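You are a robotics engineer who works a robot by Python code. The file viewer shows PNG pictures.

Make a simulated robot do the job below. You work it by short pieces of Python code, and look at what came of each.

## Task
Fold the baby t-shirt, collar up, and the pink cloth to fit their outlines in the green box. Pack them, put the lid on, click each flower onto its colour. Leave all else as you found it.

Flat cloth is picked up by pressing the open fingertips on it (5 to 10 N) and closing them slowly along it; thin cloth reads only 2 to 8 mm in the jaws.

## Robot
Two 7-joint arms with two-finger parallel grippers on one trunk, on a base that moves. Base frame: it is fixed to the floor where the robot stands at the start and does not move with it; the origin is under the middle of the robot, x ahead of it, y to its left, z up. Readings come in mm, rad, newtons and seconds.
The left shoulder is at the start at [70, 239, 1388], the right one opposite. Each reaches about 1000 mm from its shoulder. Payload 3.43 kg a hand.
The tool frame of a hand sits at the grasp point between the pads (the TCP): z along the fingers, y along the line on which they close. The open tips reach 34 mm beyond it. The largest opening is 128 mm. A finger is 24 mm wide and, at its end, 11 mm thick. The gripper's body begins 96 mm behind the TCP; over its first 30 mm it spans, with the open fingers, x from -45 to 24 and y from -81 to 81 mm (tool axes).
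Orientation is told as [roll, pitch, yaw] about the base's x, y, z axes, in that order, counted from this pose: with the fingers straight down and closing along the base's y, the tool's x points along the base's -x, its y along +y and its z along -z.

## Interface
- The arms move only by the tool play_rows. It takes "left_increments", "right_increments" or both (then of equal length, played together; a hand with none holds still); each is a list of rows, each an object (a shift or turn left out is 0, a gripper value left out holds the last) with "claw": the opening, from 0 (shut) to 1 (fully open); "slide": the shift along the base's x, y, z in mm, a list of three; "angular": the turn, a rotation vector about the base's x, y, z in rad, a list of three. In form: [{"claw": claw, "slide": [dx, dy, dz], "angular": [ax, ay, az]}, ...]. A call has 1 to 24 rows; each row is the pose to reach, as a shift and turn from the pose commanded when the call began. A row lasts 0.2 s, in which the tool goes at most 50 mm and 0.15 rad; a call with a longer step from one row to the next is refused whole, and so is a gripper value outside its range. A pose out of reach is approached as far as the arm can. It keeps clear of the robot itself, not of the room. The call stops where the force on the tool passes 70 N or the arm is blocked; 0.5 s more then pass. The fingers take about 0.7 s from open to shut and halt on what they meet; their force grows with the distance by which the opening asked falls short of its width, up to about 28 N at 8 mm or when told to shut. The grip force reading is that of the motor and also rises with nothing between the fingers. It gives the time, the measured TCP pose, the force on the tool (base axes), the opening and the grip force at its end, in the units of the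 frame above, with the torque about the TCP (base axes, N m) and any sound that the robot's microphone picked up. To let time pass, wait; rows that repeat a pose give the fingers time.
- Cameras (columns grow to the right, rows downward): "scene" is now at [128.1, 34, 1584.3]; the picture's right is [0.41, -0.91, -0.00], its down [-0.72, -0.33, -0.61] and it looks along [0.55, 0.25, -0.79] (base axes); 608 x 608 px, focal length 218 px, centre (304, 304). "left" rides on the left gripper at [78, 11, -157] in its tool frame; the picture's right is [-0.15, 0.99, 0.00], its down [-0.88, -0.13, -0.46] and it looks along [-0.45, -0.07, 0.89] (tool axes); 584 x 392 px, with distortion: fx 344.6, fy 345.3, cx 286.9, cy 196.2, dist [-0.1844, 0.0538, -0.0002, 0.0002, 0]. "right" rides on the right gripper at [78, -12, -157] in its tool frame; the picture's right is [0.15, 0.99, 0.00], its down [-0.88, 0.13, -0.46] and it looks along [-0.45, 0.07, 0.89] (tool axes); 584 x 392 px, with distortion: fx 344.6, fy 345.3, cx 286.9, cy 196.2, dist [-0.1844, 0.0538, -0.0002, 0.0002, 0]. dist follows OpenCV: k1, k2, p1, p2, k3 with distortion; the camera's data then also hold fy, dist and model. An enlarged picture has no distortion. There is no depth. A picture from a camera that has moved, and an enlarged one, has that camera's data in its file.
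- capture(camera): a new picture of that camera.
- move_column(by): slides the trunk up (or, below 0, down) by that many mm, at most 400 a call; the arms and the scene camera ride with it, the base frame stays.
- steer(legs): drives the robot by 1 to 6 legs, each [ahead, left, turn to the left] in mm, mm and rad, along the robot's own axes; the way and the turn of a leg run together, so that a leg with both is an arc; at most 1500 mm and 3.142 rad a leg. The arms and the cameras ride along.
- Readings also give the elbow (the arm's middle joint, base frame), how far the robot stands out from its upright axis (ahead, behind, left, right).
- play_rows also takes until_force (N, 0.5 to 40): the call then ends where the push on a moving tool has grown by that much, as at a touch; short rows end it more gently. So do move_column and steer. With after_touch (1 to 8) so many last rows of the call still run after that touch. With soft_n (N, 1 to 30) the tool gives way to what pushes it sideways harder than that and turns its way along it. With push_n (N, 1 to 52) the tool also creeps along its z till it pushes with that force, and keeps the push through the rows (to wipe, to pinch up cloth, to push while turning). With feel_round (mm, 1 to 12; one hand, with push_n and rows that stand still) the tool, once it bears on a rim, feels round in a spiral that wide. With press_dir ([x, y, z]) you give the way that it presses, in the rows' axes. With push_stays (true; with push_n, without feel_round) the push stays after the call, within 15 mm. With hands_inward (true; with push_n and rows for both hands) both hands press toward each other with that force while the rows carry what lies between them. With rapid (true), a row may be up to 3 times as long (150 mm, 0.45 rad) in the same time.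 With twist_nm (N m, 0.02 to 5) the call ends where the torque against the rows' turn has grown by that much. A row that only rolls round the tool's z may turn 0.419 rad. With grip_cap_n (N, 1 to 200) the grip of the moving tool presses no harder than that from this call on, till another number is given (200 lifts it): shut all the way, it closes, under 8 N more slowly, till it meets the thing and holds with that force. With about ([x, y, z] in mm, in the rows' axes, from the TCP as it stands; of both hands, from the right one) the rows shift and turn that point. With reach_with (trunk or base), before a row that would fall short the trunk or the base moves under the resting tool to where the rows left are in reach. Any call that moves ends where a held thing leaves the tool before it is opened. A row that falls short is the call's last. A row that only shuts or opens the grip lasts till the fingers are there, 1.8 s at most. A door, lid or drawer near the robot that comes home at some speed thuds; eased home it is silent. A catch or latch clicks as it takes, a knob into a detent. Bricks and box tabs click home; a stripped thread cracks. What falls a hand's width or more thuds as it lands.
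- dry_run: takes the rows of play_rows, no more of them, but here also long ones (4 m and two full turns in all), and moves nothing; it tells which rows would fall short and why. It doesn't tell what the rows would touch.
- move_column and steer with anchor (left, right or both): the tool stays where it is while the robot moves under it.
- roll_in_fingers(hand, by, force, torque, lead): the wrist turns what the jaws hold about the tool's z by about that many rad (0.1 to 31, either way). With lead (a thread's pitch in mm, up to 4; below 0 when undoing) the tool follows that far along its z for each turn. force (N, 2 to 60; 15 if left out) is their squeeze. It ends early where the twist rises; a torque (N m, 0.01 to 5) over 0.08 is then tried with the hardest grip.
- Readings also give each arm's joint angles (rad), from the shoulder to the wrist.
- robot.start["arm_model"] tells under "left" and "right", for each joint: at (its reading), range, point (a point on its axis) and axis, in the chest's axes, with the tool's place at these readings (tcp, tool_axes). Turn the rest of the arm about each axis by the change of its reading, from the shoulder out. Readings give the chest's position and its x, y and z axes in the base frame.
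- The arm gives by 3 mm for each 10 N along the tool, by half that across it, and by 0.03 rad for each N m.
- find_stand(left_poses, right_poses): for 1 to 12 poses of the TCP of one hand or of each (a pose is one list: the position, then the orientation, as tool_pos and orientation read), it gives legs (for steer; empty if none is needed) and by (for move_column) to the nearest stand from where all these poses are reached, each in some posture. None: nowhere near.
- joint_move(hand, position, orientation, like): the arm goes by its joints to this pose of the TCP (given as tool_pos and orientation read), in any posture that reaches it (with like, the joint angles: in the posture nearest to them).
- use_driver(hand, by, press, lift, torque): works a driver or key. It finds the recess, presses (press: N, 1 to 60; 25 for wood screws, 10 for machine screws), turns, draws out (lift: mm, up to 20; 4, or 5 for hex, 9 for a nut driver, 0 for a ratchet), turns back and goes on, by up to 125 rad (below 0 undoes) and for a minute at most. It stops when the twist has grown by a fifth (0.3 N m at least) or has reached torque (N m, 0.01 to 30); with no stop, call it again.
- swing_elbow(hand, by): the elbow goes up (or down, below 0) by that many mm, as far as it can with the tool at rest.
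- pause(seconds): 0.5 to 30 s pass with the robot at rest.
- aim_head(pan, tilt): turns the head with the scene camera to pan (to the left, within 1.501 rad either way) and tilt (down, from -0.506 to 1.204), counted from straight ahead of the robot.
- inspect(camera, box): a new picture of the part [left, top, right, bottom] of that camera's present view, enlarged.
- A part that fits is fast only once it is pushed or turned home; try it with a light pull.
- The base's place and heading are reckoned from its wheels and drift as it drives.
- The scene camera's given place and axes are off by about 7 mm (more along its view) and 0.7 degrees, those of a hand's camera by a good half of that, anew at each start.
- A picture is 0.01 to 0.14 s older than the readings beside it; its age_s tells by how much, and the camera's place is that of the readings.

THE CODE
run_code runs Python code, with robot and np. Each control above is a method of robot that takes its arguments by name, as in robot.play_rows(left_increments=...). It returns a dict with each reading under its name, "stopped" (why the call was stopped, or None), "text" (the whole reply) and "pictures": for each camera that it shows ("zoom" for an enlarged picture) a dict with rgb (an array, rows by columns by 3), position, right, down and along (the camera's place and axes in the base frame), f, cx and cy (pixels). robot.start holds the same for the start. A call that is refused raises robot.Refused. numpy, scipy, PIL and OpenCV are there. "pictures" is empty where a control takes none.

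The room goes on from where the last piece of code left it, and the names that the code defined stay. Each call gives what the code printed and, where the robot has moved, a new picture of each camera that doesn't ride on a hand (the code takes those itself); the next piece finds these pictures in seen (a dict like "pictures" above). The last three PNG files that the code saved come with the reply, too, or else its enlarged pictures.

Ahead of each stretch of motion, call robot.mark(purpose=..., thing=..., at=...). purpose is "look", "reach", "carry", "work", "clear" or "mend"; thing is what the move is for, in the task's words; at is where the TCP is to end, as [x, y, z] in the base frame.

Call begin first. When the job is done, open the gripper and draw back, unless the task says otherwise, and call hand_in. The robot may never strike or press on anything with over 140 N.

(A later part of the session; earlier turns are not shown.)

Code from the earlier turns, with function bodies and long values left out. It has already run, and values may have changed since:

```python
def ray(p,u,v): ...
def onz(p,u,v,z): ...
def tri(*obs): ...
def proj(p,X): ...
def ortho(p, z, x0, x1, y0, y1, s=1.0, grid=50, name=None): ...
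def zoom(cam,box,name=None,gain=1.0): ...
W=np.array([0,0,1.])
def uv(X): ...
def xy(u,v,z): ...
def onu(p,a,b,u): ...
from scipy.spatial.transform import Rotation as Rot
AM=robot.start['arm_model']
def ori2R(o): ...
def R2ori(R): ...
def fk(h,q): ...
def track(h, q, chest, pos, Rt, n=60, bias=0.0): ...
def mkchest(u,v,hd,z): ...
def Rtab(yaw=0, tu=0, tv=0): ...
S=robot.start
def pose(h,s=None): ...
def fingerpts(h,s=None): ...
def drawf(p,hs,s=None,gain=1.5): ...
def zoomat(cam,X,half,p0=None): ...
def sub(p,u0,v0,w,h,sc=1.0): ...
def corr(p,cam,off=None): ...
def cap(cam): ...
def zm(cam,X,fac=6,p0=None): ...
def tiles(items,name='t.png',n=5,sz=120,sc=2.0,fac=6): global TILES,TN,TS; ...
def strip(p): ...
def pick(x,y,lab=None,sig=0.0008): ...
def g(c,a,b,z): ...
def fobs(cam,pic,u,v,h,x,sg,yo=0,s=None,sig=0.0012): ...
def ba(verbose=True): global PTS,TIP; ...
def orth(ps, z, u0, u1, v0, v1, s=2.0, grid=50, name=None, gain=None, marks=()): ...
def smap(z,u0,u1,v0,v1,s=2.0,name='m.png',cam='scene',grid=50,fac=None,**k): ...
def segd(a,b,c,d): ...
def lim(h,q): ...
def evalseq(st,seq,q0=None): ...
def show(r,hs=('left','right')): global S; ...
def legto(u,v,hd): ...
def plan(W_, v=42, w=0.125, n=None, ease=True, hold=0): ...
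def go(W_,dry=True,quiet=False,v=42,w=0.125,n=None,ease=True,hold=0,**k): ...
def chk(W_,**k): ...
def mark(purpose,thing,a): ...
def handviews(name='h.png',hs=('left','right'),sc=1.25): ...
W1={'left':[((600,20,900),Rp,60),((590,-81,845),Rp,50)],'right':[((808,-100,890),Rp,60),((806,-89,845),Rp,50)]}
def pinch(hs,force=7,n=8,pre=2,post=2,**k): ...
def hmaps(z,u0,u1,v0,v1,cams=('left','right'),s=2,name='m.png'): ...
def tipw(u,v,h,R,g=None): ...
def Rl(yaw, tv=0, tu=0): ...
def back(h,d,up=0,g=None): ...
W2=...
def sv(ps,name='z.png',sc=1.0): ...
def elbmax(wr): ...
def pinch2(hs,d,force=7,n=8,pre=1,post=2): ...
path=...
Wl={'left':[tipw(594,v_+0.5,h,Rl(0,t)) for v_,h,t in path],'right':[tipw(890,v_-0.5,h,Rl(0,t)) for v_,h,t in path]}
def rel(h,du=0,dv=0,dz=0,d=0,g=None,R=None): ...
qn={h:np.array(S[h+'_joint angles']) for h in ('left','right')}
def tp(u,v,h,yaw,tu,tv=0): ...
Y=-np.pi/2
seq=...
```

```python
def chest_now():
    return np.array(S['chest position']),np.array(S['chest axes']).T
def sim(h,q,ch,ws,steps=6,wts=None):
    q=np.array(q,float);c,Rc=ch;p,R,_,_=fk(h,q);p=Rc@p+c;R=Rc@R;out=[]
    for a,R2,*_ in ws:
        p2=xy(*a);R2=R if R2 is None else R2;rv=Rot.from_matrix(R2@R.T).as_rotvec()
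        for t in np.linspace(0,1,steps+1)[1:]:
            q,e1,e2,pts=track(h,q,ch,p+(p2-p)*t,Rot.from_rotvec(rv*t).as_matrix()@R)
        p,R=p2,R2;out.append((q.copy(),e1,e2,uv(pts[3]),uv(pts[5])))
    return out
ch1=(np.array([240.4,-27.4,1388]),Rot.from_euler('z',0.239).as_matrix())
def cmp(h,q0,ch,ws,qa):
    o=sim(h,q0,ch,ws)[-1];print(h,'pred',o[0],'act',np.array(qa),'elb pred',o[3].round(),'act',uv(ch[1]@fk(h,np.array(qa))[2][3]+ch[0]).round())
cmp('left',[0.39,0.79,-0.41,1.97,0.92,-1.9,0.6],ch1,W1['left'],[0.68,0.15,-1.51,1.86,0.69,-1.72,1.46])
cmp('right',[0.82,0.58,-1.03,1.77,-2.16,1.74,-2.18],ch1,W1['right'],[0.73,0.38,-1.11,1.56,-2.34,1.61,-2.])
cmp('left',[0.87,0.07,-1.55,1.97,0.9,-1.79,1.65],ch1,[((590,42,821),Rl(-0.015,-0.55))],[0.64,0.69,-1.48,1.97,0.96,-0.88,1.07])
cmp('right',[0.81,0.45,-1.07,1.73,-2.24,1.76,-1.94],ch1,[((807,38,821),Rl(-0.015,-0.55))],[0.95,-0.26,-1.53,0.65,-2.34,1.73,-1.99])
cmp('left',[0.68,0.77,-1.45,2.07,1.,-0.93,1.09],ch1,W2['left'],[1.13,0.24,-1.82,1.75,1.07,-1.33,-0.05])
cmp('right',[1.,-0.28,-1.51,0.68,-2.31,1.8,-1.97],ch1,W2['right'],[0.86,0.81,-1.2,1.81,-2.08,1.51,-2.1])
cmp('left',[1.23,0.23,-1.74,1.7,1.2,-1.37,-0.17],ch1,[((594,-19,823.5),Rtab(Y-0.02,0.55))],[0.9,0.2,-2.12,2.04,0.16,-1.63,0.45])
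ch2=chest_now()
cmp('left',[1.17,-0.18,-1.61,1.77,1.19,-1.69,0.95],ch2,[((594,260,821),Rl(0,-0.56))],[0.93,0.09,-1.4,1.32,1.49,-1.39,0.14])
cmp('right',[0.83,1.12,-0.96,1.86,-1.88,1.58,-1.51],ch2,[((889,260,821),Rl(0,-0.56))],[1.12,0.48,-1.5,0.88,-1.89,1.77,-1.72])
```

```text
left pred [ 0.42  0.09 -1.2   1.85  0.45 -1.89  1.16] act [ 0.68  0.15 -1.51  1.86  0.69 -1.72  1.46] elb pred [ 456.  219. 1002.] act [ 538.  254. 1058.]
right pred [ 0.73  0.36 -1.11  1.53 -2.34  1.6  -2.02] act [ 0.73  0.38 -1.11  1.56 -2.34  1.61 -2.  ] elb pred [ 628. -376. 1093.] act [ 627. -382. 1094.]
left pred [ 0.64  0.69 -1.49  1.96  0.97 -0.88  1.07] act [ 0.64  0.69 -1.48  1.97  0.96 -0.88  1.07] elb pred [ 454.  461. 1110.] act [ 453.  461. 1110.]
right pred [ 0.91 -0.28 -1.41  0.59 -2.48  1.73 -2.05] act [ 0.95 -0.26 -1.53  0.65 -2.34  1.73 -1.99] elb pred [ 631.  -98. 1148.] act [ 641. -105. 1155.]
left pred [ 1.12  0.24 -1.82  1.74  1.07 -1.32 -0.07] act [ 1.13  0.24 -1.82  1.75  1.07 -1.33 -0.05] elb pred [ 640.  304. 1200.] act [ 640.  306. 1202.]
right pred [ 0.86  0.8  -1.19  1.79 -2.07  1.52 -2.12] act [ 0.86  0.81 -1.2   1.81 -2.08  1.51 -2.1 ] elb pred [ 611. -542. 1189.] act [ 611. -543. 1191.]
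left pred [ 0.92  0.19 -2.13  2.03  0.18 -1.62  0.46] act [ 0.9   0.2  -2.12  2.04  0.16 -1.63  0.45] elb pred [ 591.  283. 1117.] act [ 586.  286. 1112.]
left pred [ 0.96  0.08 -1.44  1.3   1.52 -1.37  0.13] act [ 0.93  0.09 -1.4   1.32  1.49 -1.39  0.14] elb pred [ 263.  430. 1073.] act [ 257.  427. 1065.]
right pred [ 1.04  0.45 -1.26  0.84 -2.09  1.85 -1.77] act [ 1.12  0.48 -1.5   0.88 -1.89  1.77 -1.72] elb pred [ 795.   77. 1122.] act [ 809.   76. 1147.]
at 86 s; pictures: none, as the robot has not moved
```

```python
def swivel(h,q,ch):
    pts=fk(h,np.array(q))[2]@ch[1].T+ch[0];s,e,w_=pts[1],pts[3],pts[5]
    a=(w_-s)/np.linalg.norm(w_-s);dn=-W+a*a[2];dn/=np.linalg.norm(dn);out=np.cross(a,dn)*(1 if h=='left' else -1)
    return float(np.arctan2((e-s)@out,(e-s)@dn))
def nullvec(h,q):
    p,R,pts,axs=fk(h,q);J=np.vstack([np.cross(axs,p-pts).T/300,axs.T]);return np.linalg.svd(J)[2][-1]
def setsw(h,q,ch,target):
    q=np.array(q,float);p,R,_,_=fk(h,q);P_=ch[1]@p+ch[0];R_=ch[1]@R
    for i in range(80):
        s=swivel(h,q,ch)
        if abs(s-target)<0.01:break
        n=nullvec(h,q);d=(swivel(h,q+0.01*n,ch)-s)/0.01
        q=track(h,q+n*np.clip((target-s)/d,-0.1,0.1),ch,P_,R_)[0]
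    return q
def avoid(h,q):
    rg=np.array(AM[h]['range'])
    def cost(q): return (np.clip(0.3-np.minimum(q-rg[:,0],rg[:,1]-q),0,None)**2).sum()
    if cost(q)==0:return q
    n=nullvec(h,q);g_=(cost(q+1e-3*n)-cost(q-1e-3*n))/2e-3
    return q-n*np.clip(g_*1.5,-0.08,0.08)
def sim(h,q,ch,ws,steps=6,names=None,pr=True):
    q=np.array(q,float);c,Rc=ch;p,R,_,_=fk(h,q);p=Rc@p+c;R=Rc@R
    for i,(a,R2,*_) in enumerate(ws):
        p2=xy(*a);R2=R if R2 is None else R2;rv=Rot.from_matrix(R2@R.T).as_rotvec();ev=-1e9;sd=1e9
        for t in np.linspace(0,1,steps+1)[1:]:
            Rt=Rot.from_rotvec(rv*t).as_matrix()@R;pt=p+(p2-p)*t
            q,e1,e2,pts=track(h,avoid(h,q),ch,pt,Rt);ev=max(ev,uv(pts[3])[1]);cl=clear(pt,Rt,pts,h);sd=min(sd,cl[0])
        p,R=p2,R2
        if pr:print((names[i] if names else str(i)).ljust(7),f'e{e1:.0f}/{e2:.2f}',lim(h,q),'sw %.2f'%swivel(h,q,ch),'elb',uv(pts[3]).round(),'maxv %.0f'%ev,'wr',uv(pts[5]).round(),'shelf %.0f wall %.0f'%(sd,cl[1]),q)
    return q
SHELF=(1005,1128,1155);WALLV=583
def handpts(p,R,h='left'):
    b=[[x,y,z] for x in(-45,24) for y in(-81,0,81) for z in(-96,-126,-152)]+[[x,y+(11 if h=='left' else -12),z] for x in(60,102) for y in(-20,20) for z in(-140,-185)]
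    return uv(p+np.array(b)@R.T)
def clear(p,R,pts,h):
    def ds(X): return np.hypot(np.clip(SHELF[0]-X[...,0],0,None),np.clip(SHELF[1]-X[...,2],0,None))
    hp=handpts(p,R,h);arm=uv(np.array([pts[5]+(pts[3]-pts[5])*t for t in np.linspace(0,1,6)]+[pts[6]]))
    return min(ds(hp).min(),(ds(arm)-62).min()),min(WALLV-hp[:,1].max(),WALLV-arm[:,1].max()-65)
def T(u,v,h,yaw,tu,tv=0,g=None): return tipw(u,v,h,Rtab(yaw,tu,tv),g)
ch3=(ch2[0]+70*W,ch2[1])
q=sim('left',qn['left'],ch3,[((751,200,880),Rtab(Y))])
for t in np.linspace(0,1,11)[1:]:
    ch4=mkchest(238+14*t,-50+10*t,0.99*(1-t),1388)
    q,e1,e2,pts=track('left',avoid('left',q),ch4,xy(751,200,880),Rtab(Y))
print('after turn',q,swivel('left',q,ch4),uv(pts[3]))
seqS=[((751,200,820),Rtab(Y)),T(760,200,150,Y,0.3),T(860,340,205,Y,0.8),T(985,446,212,Y,1.0),T(1080,446,175,Y,1.1),T(1165,446,138,Y,1.05),T(1090,446,75,Y,0.75),T(1030,446,18,Y,0.4),T(995,446,100,Y,0.4),
T(800,200,130,Y,0.3),((620,-25,820),Rtab(Y)),T(680,0,130,Y,0.3),T(985,259,180,Y,0.9),T(1140,259,105,Y,1.0),T(1045,259,18,Y,0.5),T(1000,259,100,Y,0.5),
((980,60,900),Rtab(0,0.75)),((1078,-30,830),Rtab(0,0.75)),((1078,-30,910),Rtab(0,0.75)),((1078,362,910),Rtab(0,0.75)),((950,100,900),Rtab(0,0.75)),((890,-190,815),Rtab(0,0.7)),((1078,214,880),Rtab(0,0.75)),((860,-135,815),Rtab(0,0.7)),((1078,512,880),Rtab(0,0.7,0.3))]
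nm='pinch lift over rim in far mid end out via pink lift rim far end out pre knob up lid via fl on fl on'.split()
sim('left',q,ch4,seqS,names=nm);print()
sim('left',setsw('left',q,ch4,0.4),ch4,seqS,names=nm);
```

```text
0       e53/0.07 (2, 0.0) sw 1.28 elb [ 418.  300. 1196.] maxv 422 wr [ 737.  242. 1100.] shelf 198 wall 218 [ 1.05 -0.4  -1.66  0.78  1.13 -1.35 -1.24]
after turn [ 0.94  0.79 -1.48  1.87  1.04 -1.36 -0.46] 1.5084404287390807 [ 581.82  480.2  1200.99]
pinch   e0/0.00 (6, 0.74) sw 1.53 elb [ 577.  465. 1174.] maxv 478 wr [ 751.  200. 1056.] shelf 193 wall 53 [ 0.87  0.74 -1.51  1.74  0.98 -1.27 -0.5 ]
lift    e0/0.00 (4, 0.32) sw 1.50 elb [ 560.  514. 1227.] maxv 514 wr [ 680.  200. 1188.] shelf 208 wall 4 [ 0.97  0.9  -1.45  2.19  0.77 -1.42 -0.25]
over    e0/0.00 (4, 0.38) sw 1.70 elb [ 460.  588. 1276.] maxv 588 wr [ 666.  340. 1173.] shelf 182 wall -70 [ 0.87  1.21 -1.39  2.13  0.29 -0.96 -0.24]
rim     e0/0.00 (4, 0.84) sw 1.71 elb [ 476.  579. 1268.] maxv 588 wr [ 758.  446. 1138.] shelf 86 wall -61 [ 0.88  1.16 -1.33  1.68  0.2  -0.52 -0.27]
in      e0/0.00 (4, 1.24) sw 1.58 elb [ 538.  521. 1210.] maxv 572 wr [ 839.  446. 1077.] shelf 39 wall -3 [ 0.85  0.92 -1.25  1.27  0.04 -0.33 -0.23]
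far     e0/0.00 (4, 0.66) sw 1.76 elb [ 635.  430. 1216.] maxv 511 wr [ 931.  446. 1052.] shelf 33 wall 35 [ 1.07  0.64 -1.59  0.69  0.3  -0.05 -0.28]
mid     e0/0.00 (3, 0.19) sw 2.43 elb [ 661.  435. 1285.] maxv 444 wr [ 906.  446. 1052.] shelf 47 wall 35 [ 1.34  0.64 -2.38  0.87  0.75 -0.05 -0.13]
end     e0/0.00 (3, 0.08) sw 2.55 elb [ 675.  405. 1271.] maxv 416 wr [ 925.  446. 1047.] shelf 33 wall 35 [ 1.32  0.55 -2.48  0.72 -0.7   0.38  1.43]
out     e0/0.00 (3, 0.0) sw 2.49 elb [ 655.  464. 1371.] maxv 464 wr [ 890.  446. 1129.] shelf 44 wall 35 [ 1.6   0.71 -2.57  1.17 -1.25  0.33  1.97]
via     e0/0.00 (7, 0.0) sw 1.77 elb [ 613.  495. 1293.] maxv 496 wr [ 720.  200. 1168.] shelf 55 wall 23 [ 1.28  0.84 -1.86  2.05 -2.31  1.17  3.  ]
pink    e0/0.00 (7, 0.0) sw 0.91 elb [ 552.  306. 1045.] maxv 475 wr [ 620.  -25. 1056.] shelf 206 wall 212 [ 0.58  0.33 -1.38  1.9  -2.5   1.68  3.  ]
lift    e0/0.00 (6, 0.04) sw 0.79 elb [ 549.  311. 1045.] maxv 311 wr [ 600.    0. 1168.] shelf 294 wall 207 [ 0.56  0.34 -1.19  2.21 -2.74  1.97  2.92]
rim     e12/0.06 (5, 0.0) sw 1.29 elb [ 531.  492. 1159.] maxv 492 wr [ 773.  259. 1128.] shelf 75 wall 26 [ 0.69  0.82 -1.05  1.81 -2.86  1.    2.67]
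far     e15/0.12 (5, 0.0) sw 0.80 elb [ 590.  342. 1089.] maxv 474 wr [ 913.  259. 1032.] shelf 51 wall 176 [ 0.67  0.39 -0.67  1.04 -2.86  0.56  2.19]
end     e0/0.00 (5, 0.4) sw 1.17 elb [ 613.  375. 1132.] maxv 378 wr [ 916.  259. 1035.] shelf 67 wall 143 [ 0.81  0.49 -1.05  1.04 -2.46  0.89  2.14]
out     e0/0.00 (5, 0.39) sw 1.19 elb [ 586.  438. 1154.] maxv 438 wr [ 871.  259. 1117.] shelf 51 wall 80 [ 0.8   0.66 -1.03  1.45 -2.47  1.12  2.3 ]
pre     e119/0.51 (5, 0.0) sw -0.28 elb [ 476.   86. 1006.] maxv 419 wr [ 801.   71. 1095.] shelf 48 wall 432 [ 0.31 -0.27 -0.03  1.61 -2.86  1.14  3.  ]
knob    e126/0.62 (5, 0.0) sw -0.48 elb [ 577.   40. 1086.] maxv 76 wr [ 908.  -12. 1035.] shelf 73 wall 478 [ 0.63 -0.39  0.17  0.89 -2.86  0.68  3.  ]
up      e138/0.59 (5, 0.0) sw -0.31 elb [ 564.   48. 1071.] maxv 48 wr [ 894.  -14. 1111.] shelf 28 wall 470 [ 0.57 -0.36 -0.02  1.18 -2.86  0.94  3.  ]
lid     e0/0.00 (5, 0.0) sw 0.14 elb [ 586.  296. 1068.] maxv 296 wr [ 917.  362. 1083.] shelf 29 wall 140 [ 0.62  0.22  0.09  1.07 -2.86  0.97  2.92]
via     e106/0.45 (5, 0.0) sw -0.24 elb [452. 109. 991.] maxv 281 wr [ 775.  108. 1090.] shelf 51 wall 402 [ 0.24 -0.21 -0.02  1.72 -2.86  1.19  3.  ]
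fl      e154/0.61 (2, 0.0) sw -0.59 elb [ 411.   36. 1002.] maxv 70 wr [746.  48. 955.] shelf 157 wall 470 [ 0.15 -0.4   0.15  1.41 -2.86  0.73  3.  ]
on      e46/0.20 (5, 0.0) sw 0.03 elb [ 576.  211. 1046.] maxv 211 wr [ 914.  215. 1056.] shelf 54 wall 288 [ 0.57  0.03 -0.01  1.12 -2.86  0.93  3.  ]
fl      e47/0.60 (2, 0.0) sw -0.58 elb [366.  32. 996.] maxv 165 wr [703.  18. 970.] shelf 84 wall 486 [ 0.04 -0.4   0.01  1.54 -2.86  0.84  3.  ]
on      e23/0.10 (5, 0.0) sw 0.41 elb [ 611.  357. 1118.] maxv 357 wr [ 932.  442. 1053.] shelf 43 wall 22 [ 0.74  0.39 -0.11  0.7  -2.86  0.73  3.  ]

pinch   e0/0.00 (6, 0.27) sw 0.74 elb [ 465.  378. 1028.] maxv 378 wr [ 751.  200. 1056.] shelf 193 wall 140 [ 0.32  0.47 -0.59  1.74  0.57 -1.74 -0.96]
lift    e0/0.00 (6, 0.23) sw 0.92 elb [ 480.  451. 1081.] maxv 451 wr [ 680.  200. 1188.] shelf 208 wall 67 [ 0.41  0.68 -0.68  2.19  0.6  -1.78 -0.67]
over    e0/0.00 (4, 0.38) sw 1.24 elb [ 401.  549. 1154.] maxv 549 wr [ 666.  340. 1173.] shelf 182 wall -31 [ 0.23  0.99 -0.52  2.13  0.4  -1.11 -0.72]
rim     e0/0.00 (4, 0.84) sw 1.24 elb [ 435.  543. 1161.] maxv 550 wr [ 758.  446. 1138.] shelf 86 wall -25 [ 0.36  0.97 -0.52  1.68  0.48 -0.66 -0.93]
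in      e0/0.00 (2, 1.17) sw 1.11 elb [ 508.  484. 1131.] maxv 534 wr [ 839.  446. 1077.] shelf 39 wall 34 [ 0.55  0.77 -0.62  1.27  0.48 -0.41 -1.08]
far     e0/0.00 (4, 0.66) sw 1.35 elb [ 619.  422. 1180.] maxv 477 wr [ 931.  446. 1052.] shelf 33 wall 35 [ 0.92  0.62 -1.1   0.69  1.07 -0.17 -1.45]
mid     e0/0.00 (4, 0.84) sw 1.38 elb [ 591.  452. 1176.] maxv 452 wr [ 906.  446. 1052.] shelf 47 wall 35 [ 0.86  0.7  -1.09  0.87  1.   -0.49 -1.34]
end     e0/0.00 (4, 0.68) sw 1.40 elb [ 615.  428. 1180.] maxv 451 wr [ 925.  446. 1047.] shelf 52 wall 35 [ 0.92  0.63 -1.15  0.72  1.2  -0.8  -1.52]
out     e0/0.00 (6, 1.06) sw 1.45 elb [ 569.  503. 1219.] maxv 503 wr [ 890.  446. 1129.] shelf 44 wall 15 [ 0.93  0.86 -1.16  1.17  1.11 -0.95 -1.25]
via     e0/0.00 (4, 0.46) sw 1.36 elb [ 555.  494. 1187.] maxv 522 wr [ 720.  200. 1168.] shelf 55 wall 24 [ 0.83  0.83 -1.25  2.05  0.76 -1.44 -0.41]
pink    e0/0.00 (6, 0.36) sw 0.97 elb [ 565.  309. 1055.] maxv 470 wr [ 620.  -25. 1056.] shelf 206 wall 209 [ 0.62  0.33 -1.43  1.9   0.67 -1.65 -0.1 ]
lift    e0/0.00 (6, 0.21) sw 1.16 elb [ 628.  334. 1125.] maxv 334 wr [ 600.    0. 1168.] shelf 294 wall 184 [ 0.86  0.4  -1.52  2.21  0.6  -1.8   0.1 ]
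rim     e0/0.00 (4, 0.7) sw 1.60 elb [ 571.  508. 1232.] maxv 508 wr [ 774.  259. 1128.] shelf 75 wall 10 [ 1.01  0.88 -1.51  1.81  0.19 -0.94 -0.15]
far     e0/0.00 (2, 0.94) sw 1.55 elb [ 640.  391. 1181.] maxv 495 wr [ 913.  259. 1031.] shelf 51 wall 127 [ 0.99  0.54 -1.48  1.04  0.08 -0.5  -0.14]
end     e0/0.00 (3, 0.75) sw 1.84 elb [ 665.  388. 1222.] maxv 398 wr [ 916.  259. 1035.] shelf 67 wall 130 [ 1.14  0.53 -1.82  1.04  0.98 -0.62 -0.64]
out     e0/0.00 (3, 0.75) sw 1.80 elb [ 643.  454. 1274.] maxv 454 wr [ 871.  259. 1117.] shelf 51 wall 64 [ 1.25  0.71 -1.81  1.45  0.86 -0.81 -0.46]
pre     e0/0.00 (2, 0.79) sw 1.13 elb [ 623.  331. 1117.] maxv 445 wr [ 819.   60. 1073.] shelf 48 wall 187 [ 0.82  0.39 -1.26  1.49  0.2  -1.15  1.2 ]
knob    e0/0.00 (2, 0.35) sw 1.07 elb [ 661.  146. 1137.] maxv 308 wr [ 917.  -30. 1003.] shelf 91 wall 372 [ 0.91 -0.05 -1.28  0.62  0.22 -0.73  1.11]
up      e0/0.00 (2, 0.47) sw 1.08 elb [ 676.  197. 1153.] maxv 197 wr [ 917.  -30. 1083.] shelf 37 wall 321 [ 0.96  0.07 -1.25  0.95  0.28 -0.97  1.09]
lid     e0/0.00 (4, 1.03) sw 1.43 elb [ 609.  446. 1193.] maxv 446 wr [ 917.  362. 1083.] shelf 37 wall 72 [ 0.95  0.69 -1.24  1.07  0.75 -0.6   0.64]
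via     e0/0.00 (6, 0.84) sw 1.15 elb [ 595.  374. 1112.] maxv 447 wr [ 789.  100. 1073.] shelf 51 wall 144 [ 0.76  0.49 -1.23  1.63  0.18 -1.17  1.19]
fl      e0/0.00 (2, 0.26) sw 0.82 elb [ 592.  105. 1072.] maxv 336 wr [ 738. -190.  995.] shelf 155 wall 413 [ 0.7  -0.15 -1.35  1.06 -0.04 -1.2   1.36]
on      e0/0.00 (2, 0.88) sw 1.29 elb [ 635.  369. 1155.] maxv 369 wr [ 917.  214. 1053.] shelf 54 wall 149 [ 0.91  0.48 -1.24  1.1   0.46 -0.74  0.92]
fl      e0/0.00 (2, 0.42) sw 0.84 elb [ 581.  173. 1050.] maxv 356 wr [ 708. -135.  995.] shelf 87 wall 345 [ 0.64  0.01 -1.35  1.32 -0.05 -1.29  1.37]
on      e0/0.00 (4, 0.65) sw 1.47 elb [ 625.  424. 1191.] maxv 442 wr [ 933.  442. 1052.] shelf 43 wall 22 [ 0.97  0.62 -1.25  0.69  0.67 -0.58  0.58]
at 86 s; pictures: none, as the robot has not moved
```

```python
ch2=chest_now()
q=sim('right',qn['right'],ch2,[((830,230,885),Rtab(-0.7,0,-0.2)),((751,200,820),Rtab(Y)),T(765,200,160,Y,0.15)])
for st in [(262,-15,0.99,1318),(262,-15,0.8,1300)]:
    ch5=mkchest(*st);print(st)
    q2=sim('right',q,ch5,seqS[2:],names=nm[2:])
```

```text
0       e0/0.00 (6, 0.43) sw 1.54 elb [ 875.  -50. 1189.] maxv 68 wr [ 830.  277. 1116.] shelf 68 wall 241 [ 1.14  0.83 -1.46  1.62 -1.83  1.58 -0.64]
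1       e0/0.00 (4, 0.62) sw 1.52 elb [ 863. -108. 1139.] maxv -61 wr [ 751.  200. 1056.] shelf 69 wall 281 [ 0.9   0.9  -1.4   1.9  -2.08  1.37  0.43]
2       e0/0.00 (6, 0.32) sw 1.44 elb [ 886.  -97. 1203.] maxv -97 wr [ 725.  200. 1207.] shelf 57 wall 281 [ 1.12  0.94 -1.33  2.15 -1.98  1.69  0.58]
(262, -15, 0.99, 1318)
over    e0/0.00 (6, 0.09) sw 1.71 elb [ 881.   95. 1262.] maxv 95 wr [ 666.  340. 1173.] shelf 34 wall 141 [ 1.44  0.6  -1.81  1.96 -2.35  1.92  0.79]
rim     e0/0.00 (6, 0.4) sw 1.98 elb [ 846.  160. 1295.] maxv 160 wr [ 758.  446. 1138.] shelf 65 wall 35 [ 1.55  0.43 -2.06  1.43 -2.4   1.61  0.63]
in      e0/0.00 (5, 0.35) sw 2.06 elb [ 841.  160. 1257.] maxv 160 wr [ 839.  446. 1078.] shelf 39 wall 35 [ 1.46  0.42 -2.12  1.14 -2.51  1.41  0.57]
far     e0/0.00 (5, 0.41) sw 2.09 elb [ 823.  170. 1216.] maxv 170 wr [ 931.  446. 1052.] shelf 33 wall 35 [ 1.35  0.37 -2.09  0.72 -2.45  1.1   0.38]
mid     e0/0.00 (3, 0.58) sw 1.98 elb [ 832.  158. 1214.] maxv 167 wr [ 906.  446. 1053.] shelf 46 wall 35 [ 1.34  0.4  -1.99  0.84 -2.24  1.11  0.28]
end     e0/0.00 (4, 0.7) sw 1.85 elb [ 824.  157. 1192.] maxv 157 wr [ 925.  446. 1047.] shelf 51 wall 35 [ 1.27  0.39 -1.83  0.73 -1.92  1.07 -0.02]
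out     e0/0.00 (3, 0.72) sw 1.83 elb [ 859.  132. 1250.] maxv 151 wr [ 890.  446. 1129.] shelf 44 wall 35 [ 1.41  0.5  -1.85  1.08 -1.95  1.23  0.15]
via     e0/0.00 (4, 0.26) sw 1.80 elb [ 924.  -47. 1277.] maxv 92 wr [ 720.  200. 1168.] shelf 19 wall 281 [ 1.46  0.95 -1.93  2.25 -2.12  1.49  0.83]
pink    e20/0.04 (4, 0.0) sw 2.26 elb [ 898. -171. 1182.] maxv -68 wr [ 627.  -23. 1044.] shelf 19 wall 506 [ 0.93  1.14 -2.16  2.51 -2.75  1.28  1.13]
lift    e129/0.36 (4, 0.0) sw 2.00 elb [ 911. -162. 1221.] maxv -162 wr [ 670.   38. 1094.] shelf 32 wall 480 [ 1.12  1.17 -2.03  2.51 -2.57  1.81  1.17]
rim     e0/0.00 (6, 0.34) sw 1.96 elb [ 917.    4. 1297.] maxv 4 wr [ 774.  259. 1128.] shelf 18 wall 222 [ 1.55  0.83 -2.12  1.96 -2.51  1.67  0.77]
far     e0/0.00 (5, 0.23) sw 2.20 elb [ 911.   17. 1267.] maxv 17 wr [ 913.  259. 1031.] shelf 25 wall 222 [ 1.47  0.78 -2.28  1.47 -2.63  1.26  0.73]
end     e0/0.00 (3, 0.38) sw 2.13 elb [ 913.    4. 1257.] maxv 16 wr [ 916.  259. 1035.] shelf 29 wall 222 [ 1.43  0.81 -2.19  1.47 -2.2   1.01  0.48]
out     e0/0.00 (3, 0.39) sw 2.04 elb [ 921.  -18. 1305.] maxv -0 wr [ 871.  259. 1117.] shelf 22 wall 222 [ 1.59  0.88 -2.17  1.73 -2.18  1.2   0.54]
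pre     e0/0.00 (3, 0.06) sw 2.23 elb [ 922. -162. 1306.] maxv -32 wr [ 819.   60. 1073.] shelf 15 wall 442 [ 1.65  1.2  -2.51  2.14 -2.74  1.36 -0.72]
knob    e7/0.04 (5, 0.0) sw 2.32 elb [ 901. -236. 1271.] maxv -183 wr [ 917.  -30. 1003.] shelf 25 wall 532 [ 1.31  1.37 -2.26  1.81 -2.86  1.01 -0.85]
up      e0/0.00 (5, 0.09) sw 2.10 elb [ 879. -291. 1295.] maxv -246 wr [ 917.  -30. 1083.] shelf 33 wall 532 [ 1.45  1.53 -2.17  1.97 -2.77  1.1  -1.11]
lid     e0/0.00 (3, 0.53) sw 2.00 elb [ 890.   73. 1256.] maxv 73 wr [ 917.  362. 1083.] shelf 17 wall 140 [ 1.43  0.65 -2.03  1.25 -2.32  1.19 -1.16]
via     e0/0.00 (5, 0.15) sw 2.08 elb [ 923. -138. 1272.] maxv 34 wr [ 789.  100. 1073.] shelf 18 wall 402 [ 1.43  1.15 -2.22  2.16 -2.71  1.5  -0.75]
fl      e117/0.51 (5, 0.0) sw 2.87 elb [ 859. -324. 1286.] maxv -174 wr [ 720. -178. 1015.] shelf 25 wall 692 [ 1.03  1.57 -2.44  2.29 -2.86  1.31 -0.5 ]
on      e0/0.00 (5, 0.34) sw 2.05 elb [ 922.  -54. 1258.] maxv -54 wr [ 917.  214. 1053.] shelf 20 wall 288 [ 1.4   0.96 -2.09  1.6  -2.52  1.2  -1.02]
fl      e94/0.42 (3, 0.0) sw 2.83 elb [ 890. -259. 1255.] maxv -102 wr [ 697. -126. 1011.] shelf 19 wall 637 [ 1.15  1.39 -2.57  2.34 -2.86  1.48 -0.42]
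on      e0/0.00 (3, 0.44) sw 2.12 elb [ 825.  168. 1219.] maxv 168 wr [ 933.  442. 1052.] shelf 19 wall 22 [ 1.36  0.37 -2.12  0.73 -2.13  0.7  -1.31]
(262, -15, 0.8, 1300)
over    e0/0.00 (6, 0.15) sw 1.72 elb [ 854.   72. 1261.] maxv 72 wr [ 666.  340. 1173.] shelf 49 wall 141 [ 1.49  0.37 -1.82  1.82 -2.32  1.86  0.7 ]
rim     e0/0.00 (6, 0.46) sw 1.95 elb [ 808.  140. 1274.] maxv 140 wr [ 758.  446. 1138.] shelf 86 wall 35 [ 1.54  0.17 -2.01  1.23 -2.39  1.55  0.5 ]
in      e0/0.00 (5, 0.37) sw 2.02 elb [ 796.  147. 1229.] maxv 147 wr [ 839.  446. 1078.] shelf 39 wall 35 [ 1.44  0.14 -2.08  0.89 -2.49  1.32  0.43]
far     e13/0.01 (3, 0.31) sw 2.23 elb [ 760.  169. 1186.] maxv 180 wr [ 925.  433. 1053.] shelf 33 wall 35 [ 1.35  0.03 -2.26  0.39 -2.22  0.95  0.22]
mid     e714/3.04 (6, 0.11) sw 1.03 elb [ 693.  234. 1348.] maxv 234 wr [ 743.  551. 1455.] shelf 48 wall -33 [ 1.64 -0.18 -0.98  0.59 -0.85  1.9  -2.85]
end     e10/0.00 (4, 0.26) sw 1.85 elb [ 745.  173. 1164.] maxv 264 wr [ 920.  438. 1046.] shelf 55 wall 35 [ 1.27  0.02 -1.88  0.3  -1.77  1.04 -0.3 ]
out     e0/0.00 (2, 0.58) sw 1.89 elb [ 806.  137. 1238.] maxv 183 wr [ 890.  446. 1129.] shelf 44 wall 35 [ 1.45  0.17 -1.93  0.79 -1.81  1.19 -0.01]
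via     e0/0.00 (4, 0.38) sw 1.88 elb [ 901.  -54. 1299.] maxv 91 wr [ 720.  200. 1168.] shelf 42 wall 281 [ 1.6   0.68 -2.03  2.13 -2.01  1.4   0.79]
pink    e11/0.02 (4, 0.0) sw 2.06 elb [ 887. -193. 1177.] maxv -75 wr [ 625.  -23. 1050.] shelf 37 wall 506 [ 1.17  0.95 -2.25  2.51 -2.57  1.28  1.07]
lift    e100/0.28 (4, 0.0) sw 1.93 elb [ 905. -154. 1241.] maxv -154 wr [ 659.   45. 1121.] shelf 38 wall 473 [ 1.42  0.9  -2.15  2.51 -2.37  1.72  1.2 ]
rim     e0/0.00 (6, 0.41) sw 2.00 elb [ 890.   -8. 1300.] maxv -8 wr [ 774.  259. 1128.] shelf 35 wall 222 [ 1.61  0.56 -2.13  1.84 -2.43  1.6   0.72]
far     e0/0.00 (5, 0.27) sw 2.13 elb [ 884.   -4. 1242.] maxv -4 wr [ 913.  259. 1031.] shelf 42 wall 222 [ 1.47  0.54 -2.21  1.33 -2.59  1.23  0.61]
end     e0/0.00 (3, 0.45) sw 2.05 elb [ 886.  -15. 1232.] maxv -5 wr [ 916.  259. 1035.] shelf 40 wall 222 [ 1.43  0.57 -2.11  1.33 -2.13  1.04  0.34]
out     e0/0.00 (3, 0.47) sw 1.99 elb [ 897.  -33. 1286.] maxv -18 wr [ 871.  259. 1117.] shelf 43 wall 222 [ 1.57  0.62 -2.1   1.59 -2.11  1.21  0.43]
pre     e0/0.00 (3, 0.04) sw 2.26 elb [ 909. -158. 1315.] maxv -48 wr [ 819.   60. 1073.] shelf 34 wall 442 [ 1.71  0.9  -2.53  2.07 -2.63  1.3  -0.71]
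knob    e0/0.00 (5, 0.07) sw 2.20 elb [ 888. -260. 1248.] maxv -181 wr [ 917.  -30. 1003.] shelf 36 wall 532 [ 1.41  1.14 -2.26  1.77 -2.79  1.03 -0.97]
up      e0/0.00 (5, 0.19) sw 2.07 elb [ 877. -298. 1285.] maxv -266 wr [ 917.  -30. 1083.] shelf 34 wall 532 [ 1.6   1.25 -2.27  1.91 -2.68  1.11 -1.13]
lid     e0/0.00 (3, 0.49) sw 2.02 elb [ 852.   71. 1242.] maxv 71 wr [ 917.  362. 1083.] shelf 28 wall 140 [ 1.46  0.36 -2.07  1.04 -2.22  1.13 -1.28]
via     e0/0.00 (5, 0.26) sw 2.07 elb [ 908. -145. 1273.] maxv 30 wr [ 789.  100. 1073.] shelf 35 wall 402 [ 1.54  0.88 -2.26  2.08 -2.6   1.46 -0.78]
fl      e83/0.37 (5, 0.0) sw 2.51 elb [ 819. -396. 1254.] maxv -184 wr [ 729. -184. 1006.] shelf 38 wall 692 [ 1.16  1.48 -2.34  2.28 -2.86  1.27 -0.76]
on      e0/0.00 (5, 0.42) sw 2.01 elb [ 900.  -65. 1243.] maxv -65 wr [ 917.  214. 1053.] shelf 33 wall 288 [ 1.45  0.69 -2.09  1.48 -2.45  1.18 -1.1 ]
fl      e67/0.30 (3, 0.0) sw 2.53 elb [ 867. -312. 1238.] maxv -115 wr [ 703. -130. 1004.] shelf 38 wall 637 [ 1.33  1.25 -2.57  2.33 -2.86  1.45 -0.58]
on      e12/0.01 (4, 0.04) sw -0.97 elb [ 719.  188. 1150.] maxv 188 wr [ 931.  432. 1049.] shelf 37 wall 22 [ 1.25 -0.07 -2.21  0.08 -1.57  0.61 -1.92]
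at 86 s; pictures: none, as the robot has not moved
```

```python
Y=np.pi/2
ch3=(ch2[0]+70*W,ch2[1])
q=sim('left',qn['left'],ch3,[((690,225,920),Rtab(1.0))])
print(uv(ch2[0]))
for t in np.linspace(0,1,11)[1:]:
    ch4=mkchest(236+14*t,-50+10*t,0.99*(1-t),1388)
    q,e1,e2,pts=track('left',avoid('left',q),ch4,xy(690,225,920),Rtab(1.0))
print('after turn',q,swivel('left',q,ch4),uv(pts[3]))
seqS=[((751,200,820),Rtab(Y)),T(770,200,150,Y,0.35),T(880,320,205,Y,0.8),T(985,446,212,Y,1.0),T(1080,446,175,Y,1.1),T(1165,446,138,Y,1.05),T(1090,446,75,Y,0.75),T(1030,446,18,Y,0.4),T(995,446,100,Y,0.4),
T(800,150,130,Y,0.3),((620,-25,820),Rtab(Y)),T(680,0,130,Y,0.3),T(985,259,180,Y,0.9),T(1140,259,105,Y,1.0),T(1045,259,18,Y,0.5),T(1000,259,100,Y,0.5),
((980,60,900),Rtab(0,0.75)),((1078,-30,830),Rtab(0,0.75)),((1078,-30,910),Rtab(0,0.75)),((1078,362,910),Rtab(0,0.75)),((950,100,900),Rtab(0,0.75)),((890,-190,815),Rtab(0,0.7)),((1078,214,880),Rtab(0,0.75)),((860,-135,815),Rtab(0,0.7)),((1078,512,880),Rtab(0,0.7,0.3))]
sim('left',q,ch4,seqS,names=nm);print()
q1=sim('left',q,ch4,seqS[:2],pr=False)
```

```text
0       e0/0.00 (2, 0.16) sw 1.15 elb [ 378.  353. 1181.] maxv 438 wr [ 690.  225. 1156.] shelf 229 wall 165 [ 1.04 -0.24 -1.53  1.22  1.03 -1.55  1.47]
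[ 236.07  -52.46 1317.6 ]
after turn [ 0.81  0.91 -1.3   2.11  1.01 -1.5   2.15] 1.4455815354550074 [ 528.44  519.03 1197.87]
pinch   e0/0.00 (7, 0.46) sw 1.33 elb [ 545.  457. 1133.] maxv 510 wr [ 751.  200. 1056.] shelf 202 wall 61 [ 0.7   0.72 -1.25  1.74  0.9  -1.4   2.54]
lift    e0/0.00 (7, 0.25) sw 1.30 elb [ 527.  503. 1172.] maxv 503 wr [ 677.  200. 1184.] shelf 209 wall 15 [ 0.73  0.86 -1.15  2.19  0.68 -1.53  2.76]
over    e0/0.00 (7, 0.31) sw 1.46 elb [ 457.  565. 1214.] maxv 565 wr [ 686.  320. 1173.] shelf 162 wall -47 [ 0.6   1.08 -1.    2.09  0.36 -1.05  2.69]
rim     e0/0.00 (7, 0.41) sw 1.53 elb [ 456.  570. 1226.] maxv 573 wr [ 758.  446. 1138.] shelf 86 wall -52 [ 0.62  1.11 -0.96  1.67  0.34 -0.56  2.59]
in      e0/0.00 (7, 0.48) sw 1.39 elb [ 522.  509. 1176.] maxv 562 wr [ 839.  446. 1077.] shelf 39 wall 9 [ 0.71  0.87 -0.97  1.26  0.26 -0.34  2.52]
far     e0/0.00 (7, 0.61) sw 1.71 elb [ 633.  427. 1211.] maxv 500 wr [ 931.  446. 1052.] shelf 33 wall 72 [ 1.05  0.64 -1.52  0.68  0.71 -0.05  2.39]
mid     e0/0.00 (3, 0.46) sw 2.20 elb [ 642.  448. 1264.] maxv 449 wr [ 906.  446. 1053.] shelf 47 wall 70 [ 1.25  0.68 -2.11  0.86  1.26 -0.14  2.3 ]
end     e0/0.00 (3, 0.55) sw 2.14 elb [ 650.  424. 1243.] maxv 441 wr [ 925.  446. 1047.] shelf 52 wall 72 [ 1.2   0.62 -2.02  0.7   1.88 -0.52  1.62]
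out     e0/0.00 (3, 0.32) sw 2.22 elb [ 628.  489. 1338.] maxv 489 wr [ 890.  446. 1129.] shelf 44 wall 29 [ 1.47  0.8  -2.24  1.16  1.62 -0.5   2.03]
via     e0/0.00 (7, 0.0) sw 1.60 elb [ 624.  463. 1250.] maxv 493 wr [ 720.  150. 1168.] shelf 55 wall 55 [ 1.16  0.74 -1.69  2.04  0.81 -1.31  3.  ]
pink    e0/0.00 (7, 0.01) sw 0.91 elb [ 549.  305. 1045.] maxv 443 wr [ 620.  -25. 1056.] shelf 206 wall 213 [ 0.58  0.33 -1.37  1.9   0.64 -1.68  2.99]
lift    e0/0.00 (6, 0.01) sw 0.70 elb [ 526.  299. 1028.] maxv 308 wr [ 600.   -0. 1168.] shelf 294 wall 219 [ 0.49  0.3  -1.1   2.21  0.34 -2.    2.82]
rim     e0/0.00 (7, 0.45) sw 1.17 elb [ 516.  478. 1132.] maxv 478 wr [ 774.  259. 1128.] shelf 75 wall 40 [ 0.6   0.77 -0.89  1.8   0.22 -1.02  2.55]
far     e0/0.00 (7, 0.55) sw 1.06 elb [ 604.  365. 1118.] maxv 464 wr [ 913.  259. 1031.] shelf 51 wall 153 [ 0.76  0.46 -0.93  1.03  0.14 -0.53  2.45]
end     e0/0.00 (7, 0.84) sw 1.22 elb [ 616.  377. 1139.] maxv 381 wr [ 916.  259. 1035.] shelf 67 wall 141 [ 0.84  0.5  -1.11  1.03  0.71 -0.87  2.16]
out     e0/0.00 (7, 0.68) sw 1.24 elb [ 589.  441. 1163.] maxv 441 wr [ 871.  259. 1117.] shelf 51 wall 77 [ 0.83  0.67 -1.08  1.44  0.69 -1.1   2.32]
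pre     e0/0.00 (2, 0.81) sw 1.49 elb [ 666.  340. 1185.] maxv 427 wr [ 819.   60. 1073.] shelf 48 wall 178 [ 1.05  0.41 -1.63  1.49  0.31 -1.08  1.48]
knob    e0/0.00 (2, 0.35) sw 1.44 elb [ 677.  146. 1163.] maxv 316 wr [ 917.  -30. 1003.] shelf 91 wall 372 [ 1.01 -0.05 -1.63  0.6   0.44 -0.68  1.28]
up      e0/0.00 (2, 0.49) sw 1.45 elb [ 701.  202. 1199.] maxv 202 wr [ 917.  -30. 1083.] shelf 37 wall 316 [ 1.11  0.08 -1.61  0.94  0.47 -0.9   1.3 ]
lid     e0/0.00 (3, 0.86) sw 1.80 elb [ 634.  449. 1246.] maxv 449 wr [ 917.  362. 1083.] shelf 37 wall 69 [ 1.16  0.7  -1.71  1.06  0.81 -0.45  0.92]
via     e0/0.00 (4, 0.89) sw 1.47 elb [ 639.  385. 1177.] maxv 452 wr [ 789.  100. 1073.] shelf 51 wall 133 [ 0.99  0.52 -1.59  1.62  0.26 -1.11  1.47]
fl      e0/0.00 (2, 0.27) sw 1.16 elb [ 630.  109. 1111.] maxv 346 wr [ 738. -190.  995.] shelf 155 wall 409 [ 0.85 -0.13 -1.63  1.05  0.17 -1.18  1.56]
on      e0/0.00 (2, 0.9) sw 1.61 elb [ 659.  375. 1201.] maxv 375 wr [ 917.  214. 1053.] shelf 54 wall 143 [ 1.07  0.5  -1.6   1.09  0.53 -0.65  1.16]
fl      e0/0.00 (2, 0.43) sw 1.17 elb [ 628.  178. 1095.] maxv 363 wr [ 708. -135.  995.] shelf 87 wall 340 [ 0.82  0.03 -1.63  1.31  0.13 -1.28  1.6 ]
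on      e0/0.00 (4, 0.64) sw 1.83 elb [ 640.  424. 1221.] maxv 446 wr [ 933.  442. 1052.] shelf 43 wall 22 [ 1.1   0.63 -1.67  0.67  0.84 -0.48  0.76]
at 86 s; pictures: none, as the robot has not moved
```

```python
for cz in (1388,1430):
  ch4=mkchest(252,-45,0,cz)
  qq=track('left',[0.7,0.72,-1.25,1.74,0.9,-1.4,2.54],ch4,xy(751,200,860),Rtab(Y))[0]
  ql=setsw('left',qq,ch4,0.3);print(cz,ql)
  seqS[1]=T(800,200,150,Y,0.5);seqS[2]=T(905,290,205,Y,0.85)
  sim('left',ql,ch4,seqS,names=nm);print()
```

```text
1388 [ 0.22  0.21 -0.2   1.83  0.27 -2.    1.84]
pinch   e0/0.00 (6, 0.21) sw 0.61 elb [ 450.  347. 1010.] maxv 347 wr [ 751.  200. 1056.] shelf 195 wall 171 [ 0.26  0.4  -0.46  1.74  0.48 -1.79  2.07]
lift    e0/0.00 (4, 0.33) sw 0.73 elb [ 437.  406. 1035.] maxv 406 wr [ 671.  200. 1167.] shelf 201 wall 112 [ 0.25  0.55 -0.49  2.19  0.34 -1.67  2.26]
over    e0/0.00 (4, 0.45) sw 0.85 elb [ 424.  454. 1064.] maxv 454 wr [ 702.  290. 1163.] shelf 144 wall 64 [ 0.22  0.68 -0.35  2.06  0.3  -1.22  2.17]
rim     e0/0.00 (4, 0.85) sw 1.02 elb [ 426.  507. 1116.] maxv 507 wr [ 758.  446. 1138.] shelf 86 wall 11 [ 0.27  0.84 -0.27  1.67  0.56 -0.74  1.95]
in      e0/0.00 (2, 1.09) sw 0.91 elb [ 502.  455. 1103.] maxv 499 wr [ 839.  446. 1077.] shelf 39 wall 63 [ 0.48  0.69 -0.4   1.26  0.59 -0.47  1.78]
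far     e0/0.00 (4, 0.64) sw 1.00 elb [ 612.  400. 1154.] maxv 449 wr [ 931.  446. 1052.] shelf 33 wall 72 [ 0.83  0.55 -0.71  0.68  1.08 -0.28  1.35]
mid     e0/0.00 (4, 0.83) sw 1.06 elb [ 581.  428. 1143.] maxv 428 wr [ 906.  446. 1053.] shelf 47 wall 72 [ 0.75  0.63 -0.72  0.86  0.89 -0.61  1.61]
end     e0/0.00 (4, 0.66) sw 1.08 elb [ 607.  408. 1155.] maxv 427 wr [ 925.  446. 1047.] shelf 52 wall 72 [ 0.83  0.58 -0.79  0.7   0.97 -0.9   1.53]
out     e0/0.00 (6, 0.91) sw 1.16 elb [ 556.  478. 1173.] maxv 478 wr [ 890.  446. 1129.] shelf 44 wall 40 [ 0.76  0.78 -0.78  1.16  0.94 -1.1   1.77]
via     e0/0.00 (6, 0.33) sw 1.01 elb [ 537.  426. 1102.] maxv 489 wr [ 720.  150. 1168.] shelf 55 wall 92 [ 0.6   0.63 -0.93  2.04  0.62 -1.68  2.58]
pink    e0/0.00 (6, 0.2) sw 0.65 elb [ 489.  283. 1005.] maxv 406 wr [ 620.  -25. 1056.] shelf 206 wall 235 [ 0.39  0.28 -1.13  1.91  0.48 -1.81  2.78]
lift    e0/0.00 (6, 0.0) sw 0.68 elb [ 521.  296. 1025.] maxv 296 wr [ 600.   -0. 1168.] shelf 294 wall 222 [ 0.47  0.31 -1.08  2.22  0.33 -2.    2.8 ]
rim     e0/0.00 (7, 0.46) sw 1.17 elb [ 515.  477. 1133.] maxv 477 wr [ 774.  259. 1128.] shelf 75 wall 41 [ 0.59  0.78 -0.89  1.81  0.23 -1.01  2.54]
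far     e0/0.00 (7, 0.56) sw 1.06 elb [ 603.  364. 1117.] maxv 462 wr [ 913.  259. 1031.] shelf 51 wall 154 [ 0.76  0.47 -0.93  1.04  0.15 -0.53  2.45]
end     e0/0.00 (7, 0.84) sw 1.22 elb [ 616.  376. 1140.] maxv 380 wr [ 916.  259. 1035.] shelf 67 wall 142 [ 0.83  0.51 -1.1   1.04  0.71 -0.87  2.16]
out     e0/0.00 (7, 0.68) sw 1.25 elb [ 588.  439. 1164.] maxv 439 wr [ 871.  259. 1117.] shelf 51 wall 79 [ 0.83  0.68 -1.08  1.44  0.69 -1.1   2.32]
pre     e0/0.00 (2, 0.82) sw 1.49 elb [ 666.  340. 1185.] maxv 426 wr [ 819.   60. 1073.] shelf 48 wall 178 [ 1.04  0.42 -1.63  1.5   0.31 -1.08  1.48]
knob    e0/0.00 (2, 0.38) sw 1.44 elb [ 679.  150. 1162.] maxv 316 wr [ 917.  -30. 1003.] shelf 91 wall 368 [ 1.01 -0.03 -1.63  0.63  0.43 -0.69  1.29]
up      e0/0.00 (2, 0.5) sw 1.45 elb [ 702.  204. 1199.] maxv 204 wr [ 917.  -30. 1083.] shelf 37 wall 314 [ 1.11  0.1  -1.61  0.96  0.47 -0.9   1.31]
lid     e0/0.00 (3, 0.86) sw 1.80 elb [ 634.  447. 1247.] maxv 447 wr [ 917.  362. 1083.] shelf 37 wall 71 [ 1.16  0.71 -1.71  1.06  0.82 -0.45  0.91]
via     e0/0.00 (4, 0.88) sw 1.47 elb [ 639.  384. 1177.] maxv 450 wr [ 789.  100. 1073.] shelf 51 wall 134 [ 0.99  0.54 -1.58  1.63  0.26 -1.11  1.46]
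fl      e0/0.00 (2, 0.28) sw 1.16 elb [ 633.  110. 1109.] maxv 346 wr [ 738. -190.  995.] shelf 155 wall 408 [ 0.85 -0.12 -1.63  1.08  0.17 -1.19  1.56]
on      e0/0.00 (2, 0.91) sw 1.61 elb [ 659.  374. 1202.] maxv 374 wr [ 917.  214. 1053.] shelf 54 wall 144 [ 1.07  0.51 -1.6   1.1   0.53 -0.65  1.16]
fl      e0/0.00 (2, 0.44) sw 1.16 elb [ 629.  179. 1094.] maxv 363 wr [ 708. -135.  995.] shelf 87 wall 339 [ 0.82  0.04 -1.63  1.33  0.12 -1.28  1.59]
on      e0/0.00 (4, 0.64) sw 1.84 elb [ 641.  422. 1221.] maxv 444 wr [ 933.  442. 1052.] shelf 43 wall 22 [ 1.1   0.63 -1.67  0.67  0.85 -0.47  0.75]

1430 [ 0.19  0.21 -0.21  1.74  0.25 -1.88  1.83]
pinch   e0/0.00 (6, 0.29) sw 0.50 elb [ 434.  316. 1036.] maxv 316 wr [ 751.  200. 1056.] shelf 195 wall 202 [ 0.21  0.32 -0.38  1.64  0.38 -1.72  1.96]
lift    e0/0.00 (6, 0.4) sw 0.53 elb [ 396.  349. 1038.] maxv 349 wr [ 671.  200. 1167.] shelf 201 wall 169 [ 0.12  0.4  -0.34  2.11  0.22 -1.61  2.05]
over    e0/0.00 (4, 0.53) sw 0.65 elb [ 398.  397. 1061.] maxv 397 wr [ 702.  290. 1163.] shelf 144 wall 121 [ 0.13  0.51 -0.2   1.99  0.25 -1.17  1.97]
rim     e0/0.00 (4, 0.92) sw 0.85 elb [ 421.  464. 1114.] maxv 464 wr [ 758.  446. 1138.] shelf 86 wall 54 [ 0.22  0.69 -0.14  1.59  0.56 -0.72  1.75]
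in      e0/0.00 (2, 0.99) sw 0.78 elb [ 505.  423. 1120.] maxv 457 wr [ 839.  446. 1077.] shelf 39 wall 72 [ 0.45  0.59 -0.29  1.15  0.67 -0.42  1.55]
far     e0/0.00 (4, 0.34) sw 0.77 elb [ 638.  355. 1195.] maxv 418 wr [ 931.  446. 1052.] shelf 33 wall 72 [ 0.86  0.42 -0.52  0.38  1.59 -0.26  0.59]
mid     e0/0.00 (4, 0.64) sw 1.13 elb [ 597.  406. 1183.] maxv 406 wr [ 906.  446. 1053.] shelf 47 wall 72 [ 0.78  0.57 -0.82  0.68  1.03 -0.48  1.48]
end     e0/0.00 (4, 0.39) sw 1.12 elb [ 632.  370. 1198.] maxv 404 wr [ 925.  446. 1047.] shelf 52 wall 72 [ 0.88  0.48 -0.86  0.42  1.11 -0.76  1.36]
out     e0/0.00 (4, 1.02) sw 1.26 elb [ 563.  470. 1213.] maxv 470 wr [ 890.  446. 1129.] shelf 44 wall 48 [ 0.78  0.76 -0.9   1.06  0.99 -0.97  1.76]
via     e0/0.00 (7, 0.38) sw 1.10 elb [ 535.  432. 1147.] maxv 487 wr [ 720.  150. 1168.] shelf 55 wall 86 [ 0.61  0.65 -1.04  1.97  0.59 -1.55  2.62]
pink    e0/0.00 (7, 0.27) sw 0.63 elb [ 474.  279. 1040.] maxv 412 wr [ 620.  -25. 1056.] shelf 206 wall 239 [ 0.34  0.27 -1.13  1.81  0.43 -1.71  2.73]
lift    e0/0.00 (6, 0.11) sw 0.66 elb [ 496.  301. 1055.] maxv 301 wr [ 600.   -0. 1168.] shelf 294 wall 217 [ 0.4   0.32 -1.08  2.14  0.26 -1.89  2.75]
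rim     e0/0.00 (7, 0.45) sw 1.16 elb [ 507.  464. 1156.] maxv 464 wr [ 774.  259. 1128.] shelf 75 wall 54 [ 0.54  0.74 -0.88  1.72  0.16 -0.93  2.55]
far     e0/0.00 (7, 0.53) sw 1.04 elb [ 606.  339. 1148.] maxv 449 wr [ 913.  259. 1031.] shelf 51 wall 179 [ 0.74  0.41 -0.92  0.88  0.09 -0.41  2.47]
end     e0/0.00 (4, 0.85) sw 1.26 elb [ 621.  353. 1172.] maxv 359 wr [ 916.  259. 1035.] shelf 67 wall 165 [ 0.83  0.45 -1.16  0.88  0.75 -0.75  2.13]
out     e0/0.00 (7, 0.67) sw 1.29 elb [ 589.  429. 1196.] maxv 429 wr [ 871.  259. 1117.] shelf 51 wall 89 [ 0.82  0.65 -1.14  1.35  0.68 -1.    2.33]
pre     e0/0.00 (2, 0.79) sw 1.53 elb [ 663.  325. 1213.] maxv 415 wr [ 819.   60. 1073.] shelf 48 wall 193 [ 1.02  0.39 -1.69  1.4   0.27 -1.    1.53]
knob    e2/0.00 (4, 0.16) sw 1.50 elb [ 653.   73. 1191.] maxv 300 wr [ 915.  -29. 1004.] shelf 91 wall 445 [ 0.96 -0.21 -1.7   0.19  0.59 -0.44  1.16]
up      e0/0.00 (2, 0.44) sw 1.55 elb [ 698.  180. 1232.] maxv 180 wr [ 917.  -30. 1083.] shelf 37 wall 338 [ 1.1   0.04 -1.72  0.82  0.49 -0.78  1.37]
lid     e0/0.00 (3, 0.68) sw 1.97 elb [ 649.  421. 1280.] maxv 421 wr [ 917.  362. 1083.] shelf 37 wall 97 [ 1.17  0.63 -1.89  0.93  0.81 -0.31  1.05]
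via     e0/0.00 (2, 0.9) sw 1.53 elb [ 639.  371. 1209.] maxv 430 wr [ 789.  100. 1073.] shelf 51 wall 147 [ 0.97  0.5  -1.66  1.53  0.21 -1.03  1.53]
fl      e0/0.00 (2, 0.23) sw 1.19 elb [ 619.   90. 1143.] maxv 332 wr [ 738. -190.  995.] shelf 155 wall 428 [ 0.82 -0.17 -1.68  0.91  0.16 -1.07  1.61]
on      e0/0.00 (2, 0.85) sw 1.69 elb [ 663.  350. 1230.] maxv 350 wr [ 917.  214. 1053.] shelf 54 wall 168 [ 1.05  0.45 -1.68  0.96  0.51 -0.54  1.23]
fl      e0/0.00 (2, 0.41) sw 1.19 elb [ 619.  164. 1127.] maxv 342 wr [ 708. -135.  995.] shelf 87 wall 354 [ 0.79  0.01 -1.67  1.2   0.1  -1.18  1.64]
on      e0/0.00 (4, 0.33) sw 1.94 elb [ 655.  367. 1230.] maxv 420 wr [ 933.  442. 1052.] shelf 43 wall 22 [ 1.05  0.49 -1.76  0.37  1.16 -0.33  0.52]
at 86 s; pictures: none, as the robot has not moved
```

```python
mark('clear','baby t-shirt',rel('right',0,0,100)[0])
r=robot.move_column(by=100);show(r,())
Wr={'right':[((840,170,965),Rtab(0.35,0,-0.25),60),((770,-10,975),Rtab(0.9),60)]}
sim('right',S['right_joint angles'],chest_now(),Wr['right'])
mark('clear','baby t-shirt',(770,-10,975))
r=go(Wr)
leg=legto(250,-45,0.0);print(leg)
mark('reach','baby t-shirt',(751,200,870))
r=robot.steer(legs=[leg]);show(r)
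M3=smap(790,520,1230,-260,600,s=1.5)
```

```text
t 88.1 stopped: None | base [237.8, -27.1, 1.109] chest z 1417.4
0       e0/0.00 (6, 0.47) sw 1.64 elb [ 884.  -91. 1296.] maxv 60 wr [ 840.  228. 1194.] shelf 59 wall 287 [ 1.13  0.92 -1.54  1.7  -1.83  1.54 -1.7 ]
1       e0/0.00 (4, 0.21) sw 1.94 elb [ 865. -297. 1362.] maxv -127 wr [ 770.  -10. 1211.] shelf 55 wall 507 [ 0.96  1.43 -1.63  2.3  -2.11  1.16 -2.06]
10 rows
t 90.7 stopped: None | base [237.8, -27.1, 1.109] chest z 1417.5
  right [769.5 -10.6 975.8] z-axis [-0.  0. -1.] x-axis [-0.62 -0.79 -0.  ] F [0.1 0.1 0.2] gap 59.5 gf 0.1 elb [ 858. -305. 1359.] q [ 0.81  1.44 -1.46  2.31 -2.12  1.17 -2.07]
  > right joints allow a turn about the tool's z of: [5.061, -0.873]
[20.534620793970202, 0.6371909579586178, -0.991]
t 93.8 stopped: None | base [253.6, -15.7, 0.133] chest z 1417.5
  left [ 734.2 -156.7  954.7] z-axis [-0.44 -0.3  -0.85] x-axis [-0.56  0.83 -0.  ] F [-1.8  1.5  1.2] gap 24.1 gf 0.1 elb [ 677.  215. 1187.] q [ 0.99  0.11 -1.38  1.34  1.54 -1.43  0.14]
  right [ 588.5 -466.8  976.4] z-axis [ 0.  0. -1.] x-axis [-1.    0.07 -0.  ] F [-0.4  0.   0.3] gap 59.5 gf 0.1 elb [ 395. -705. 1359.] q [ 0.81  1.44 -1.46  2.31 -2.12  1.17 -2.07]
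at 94 s; pictures: scene, m.png
```

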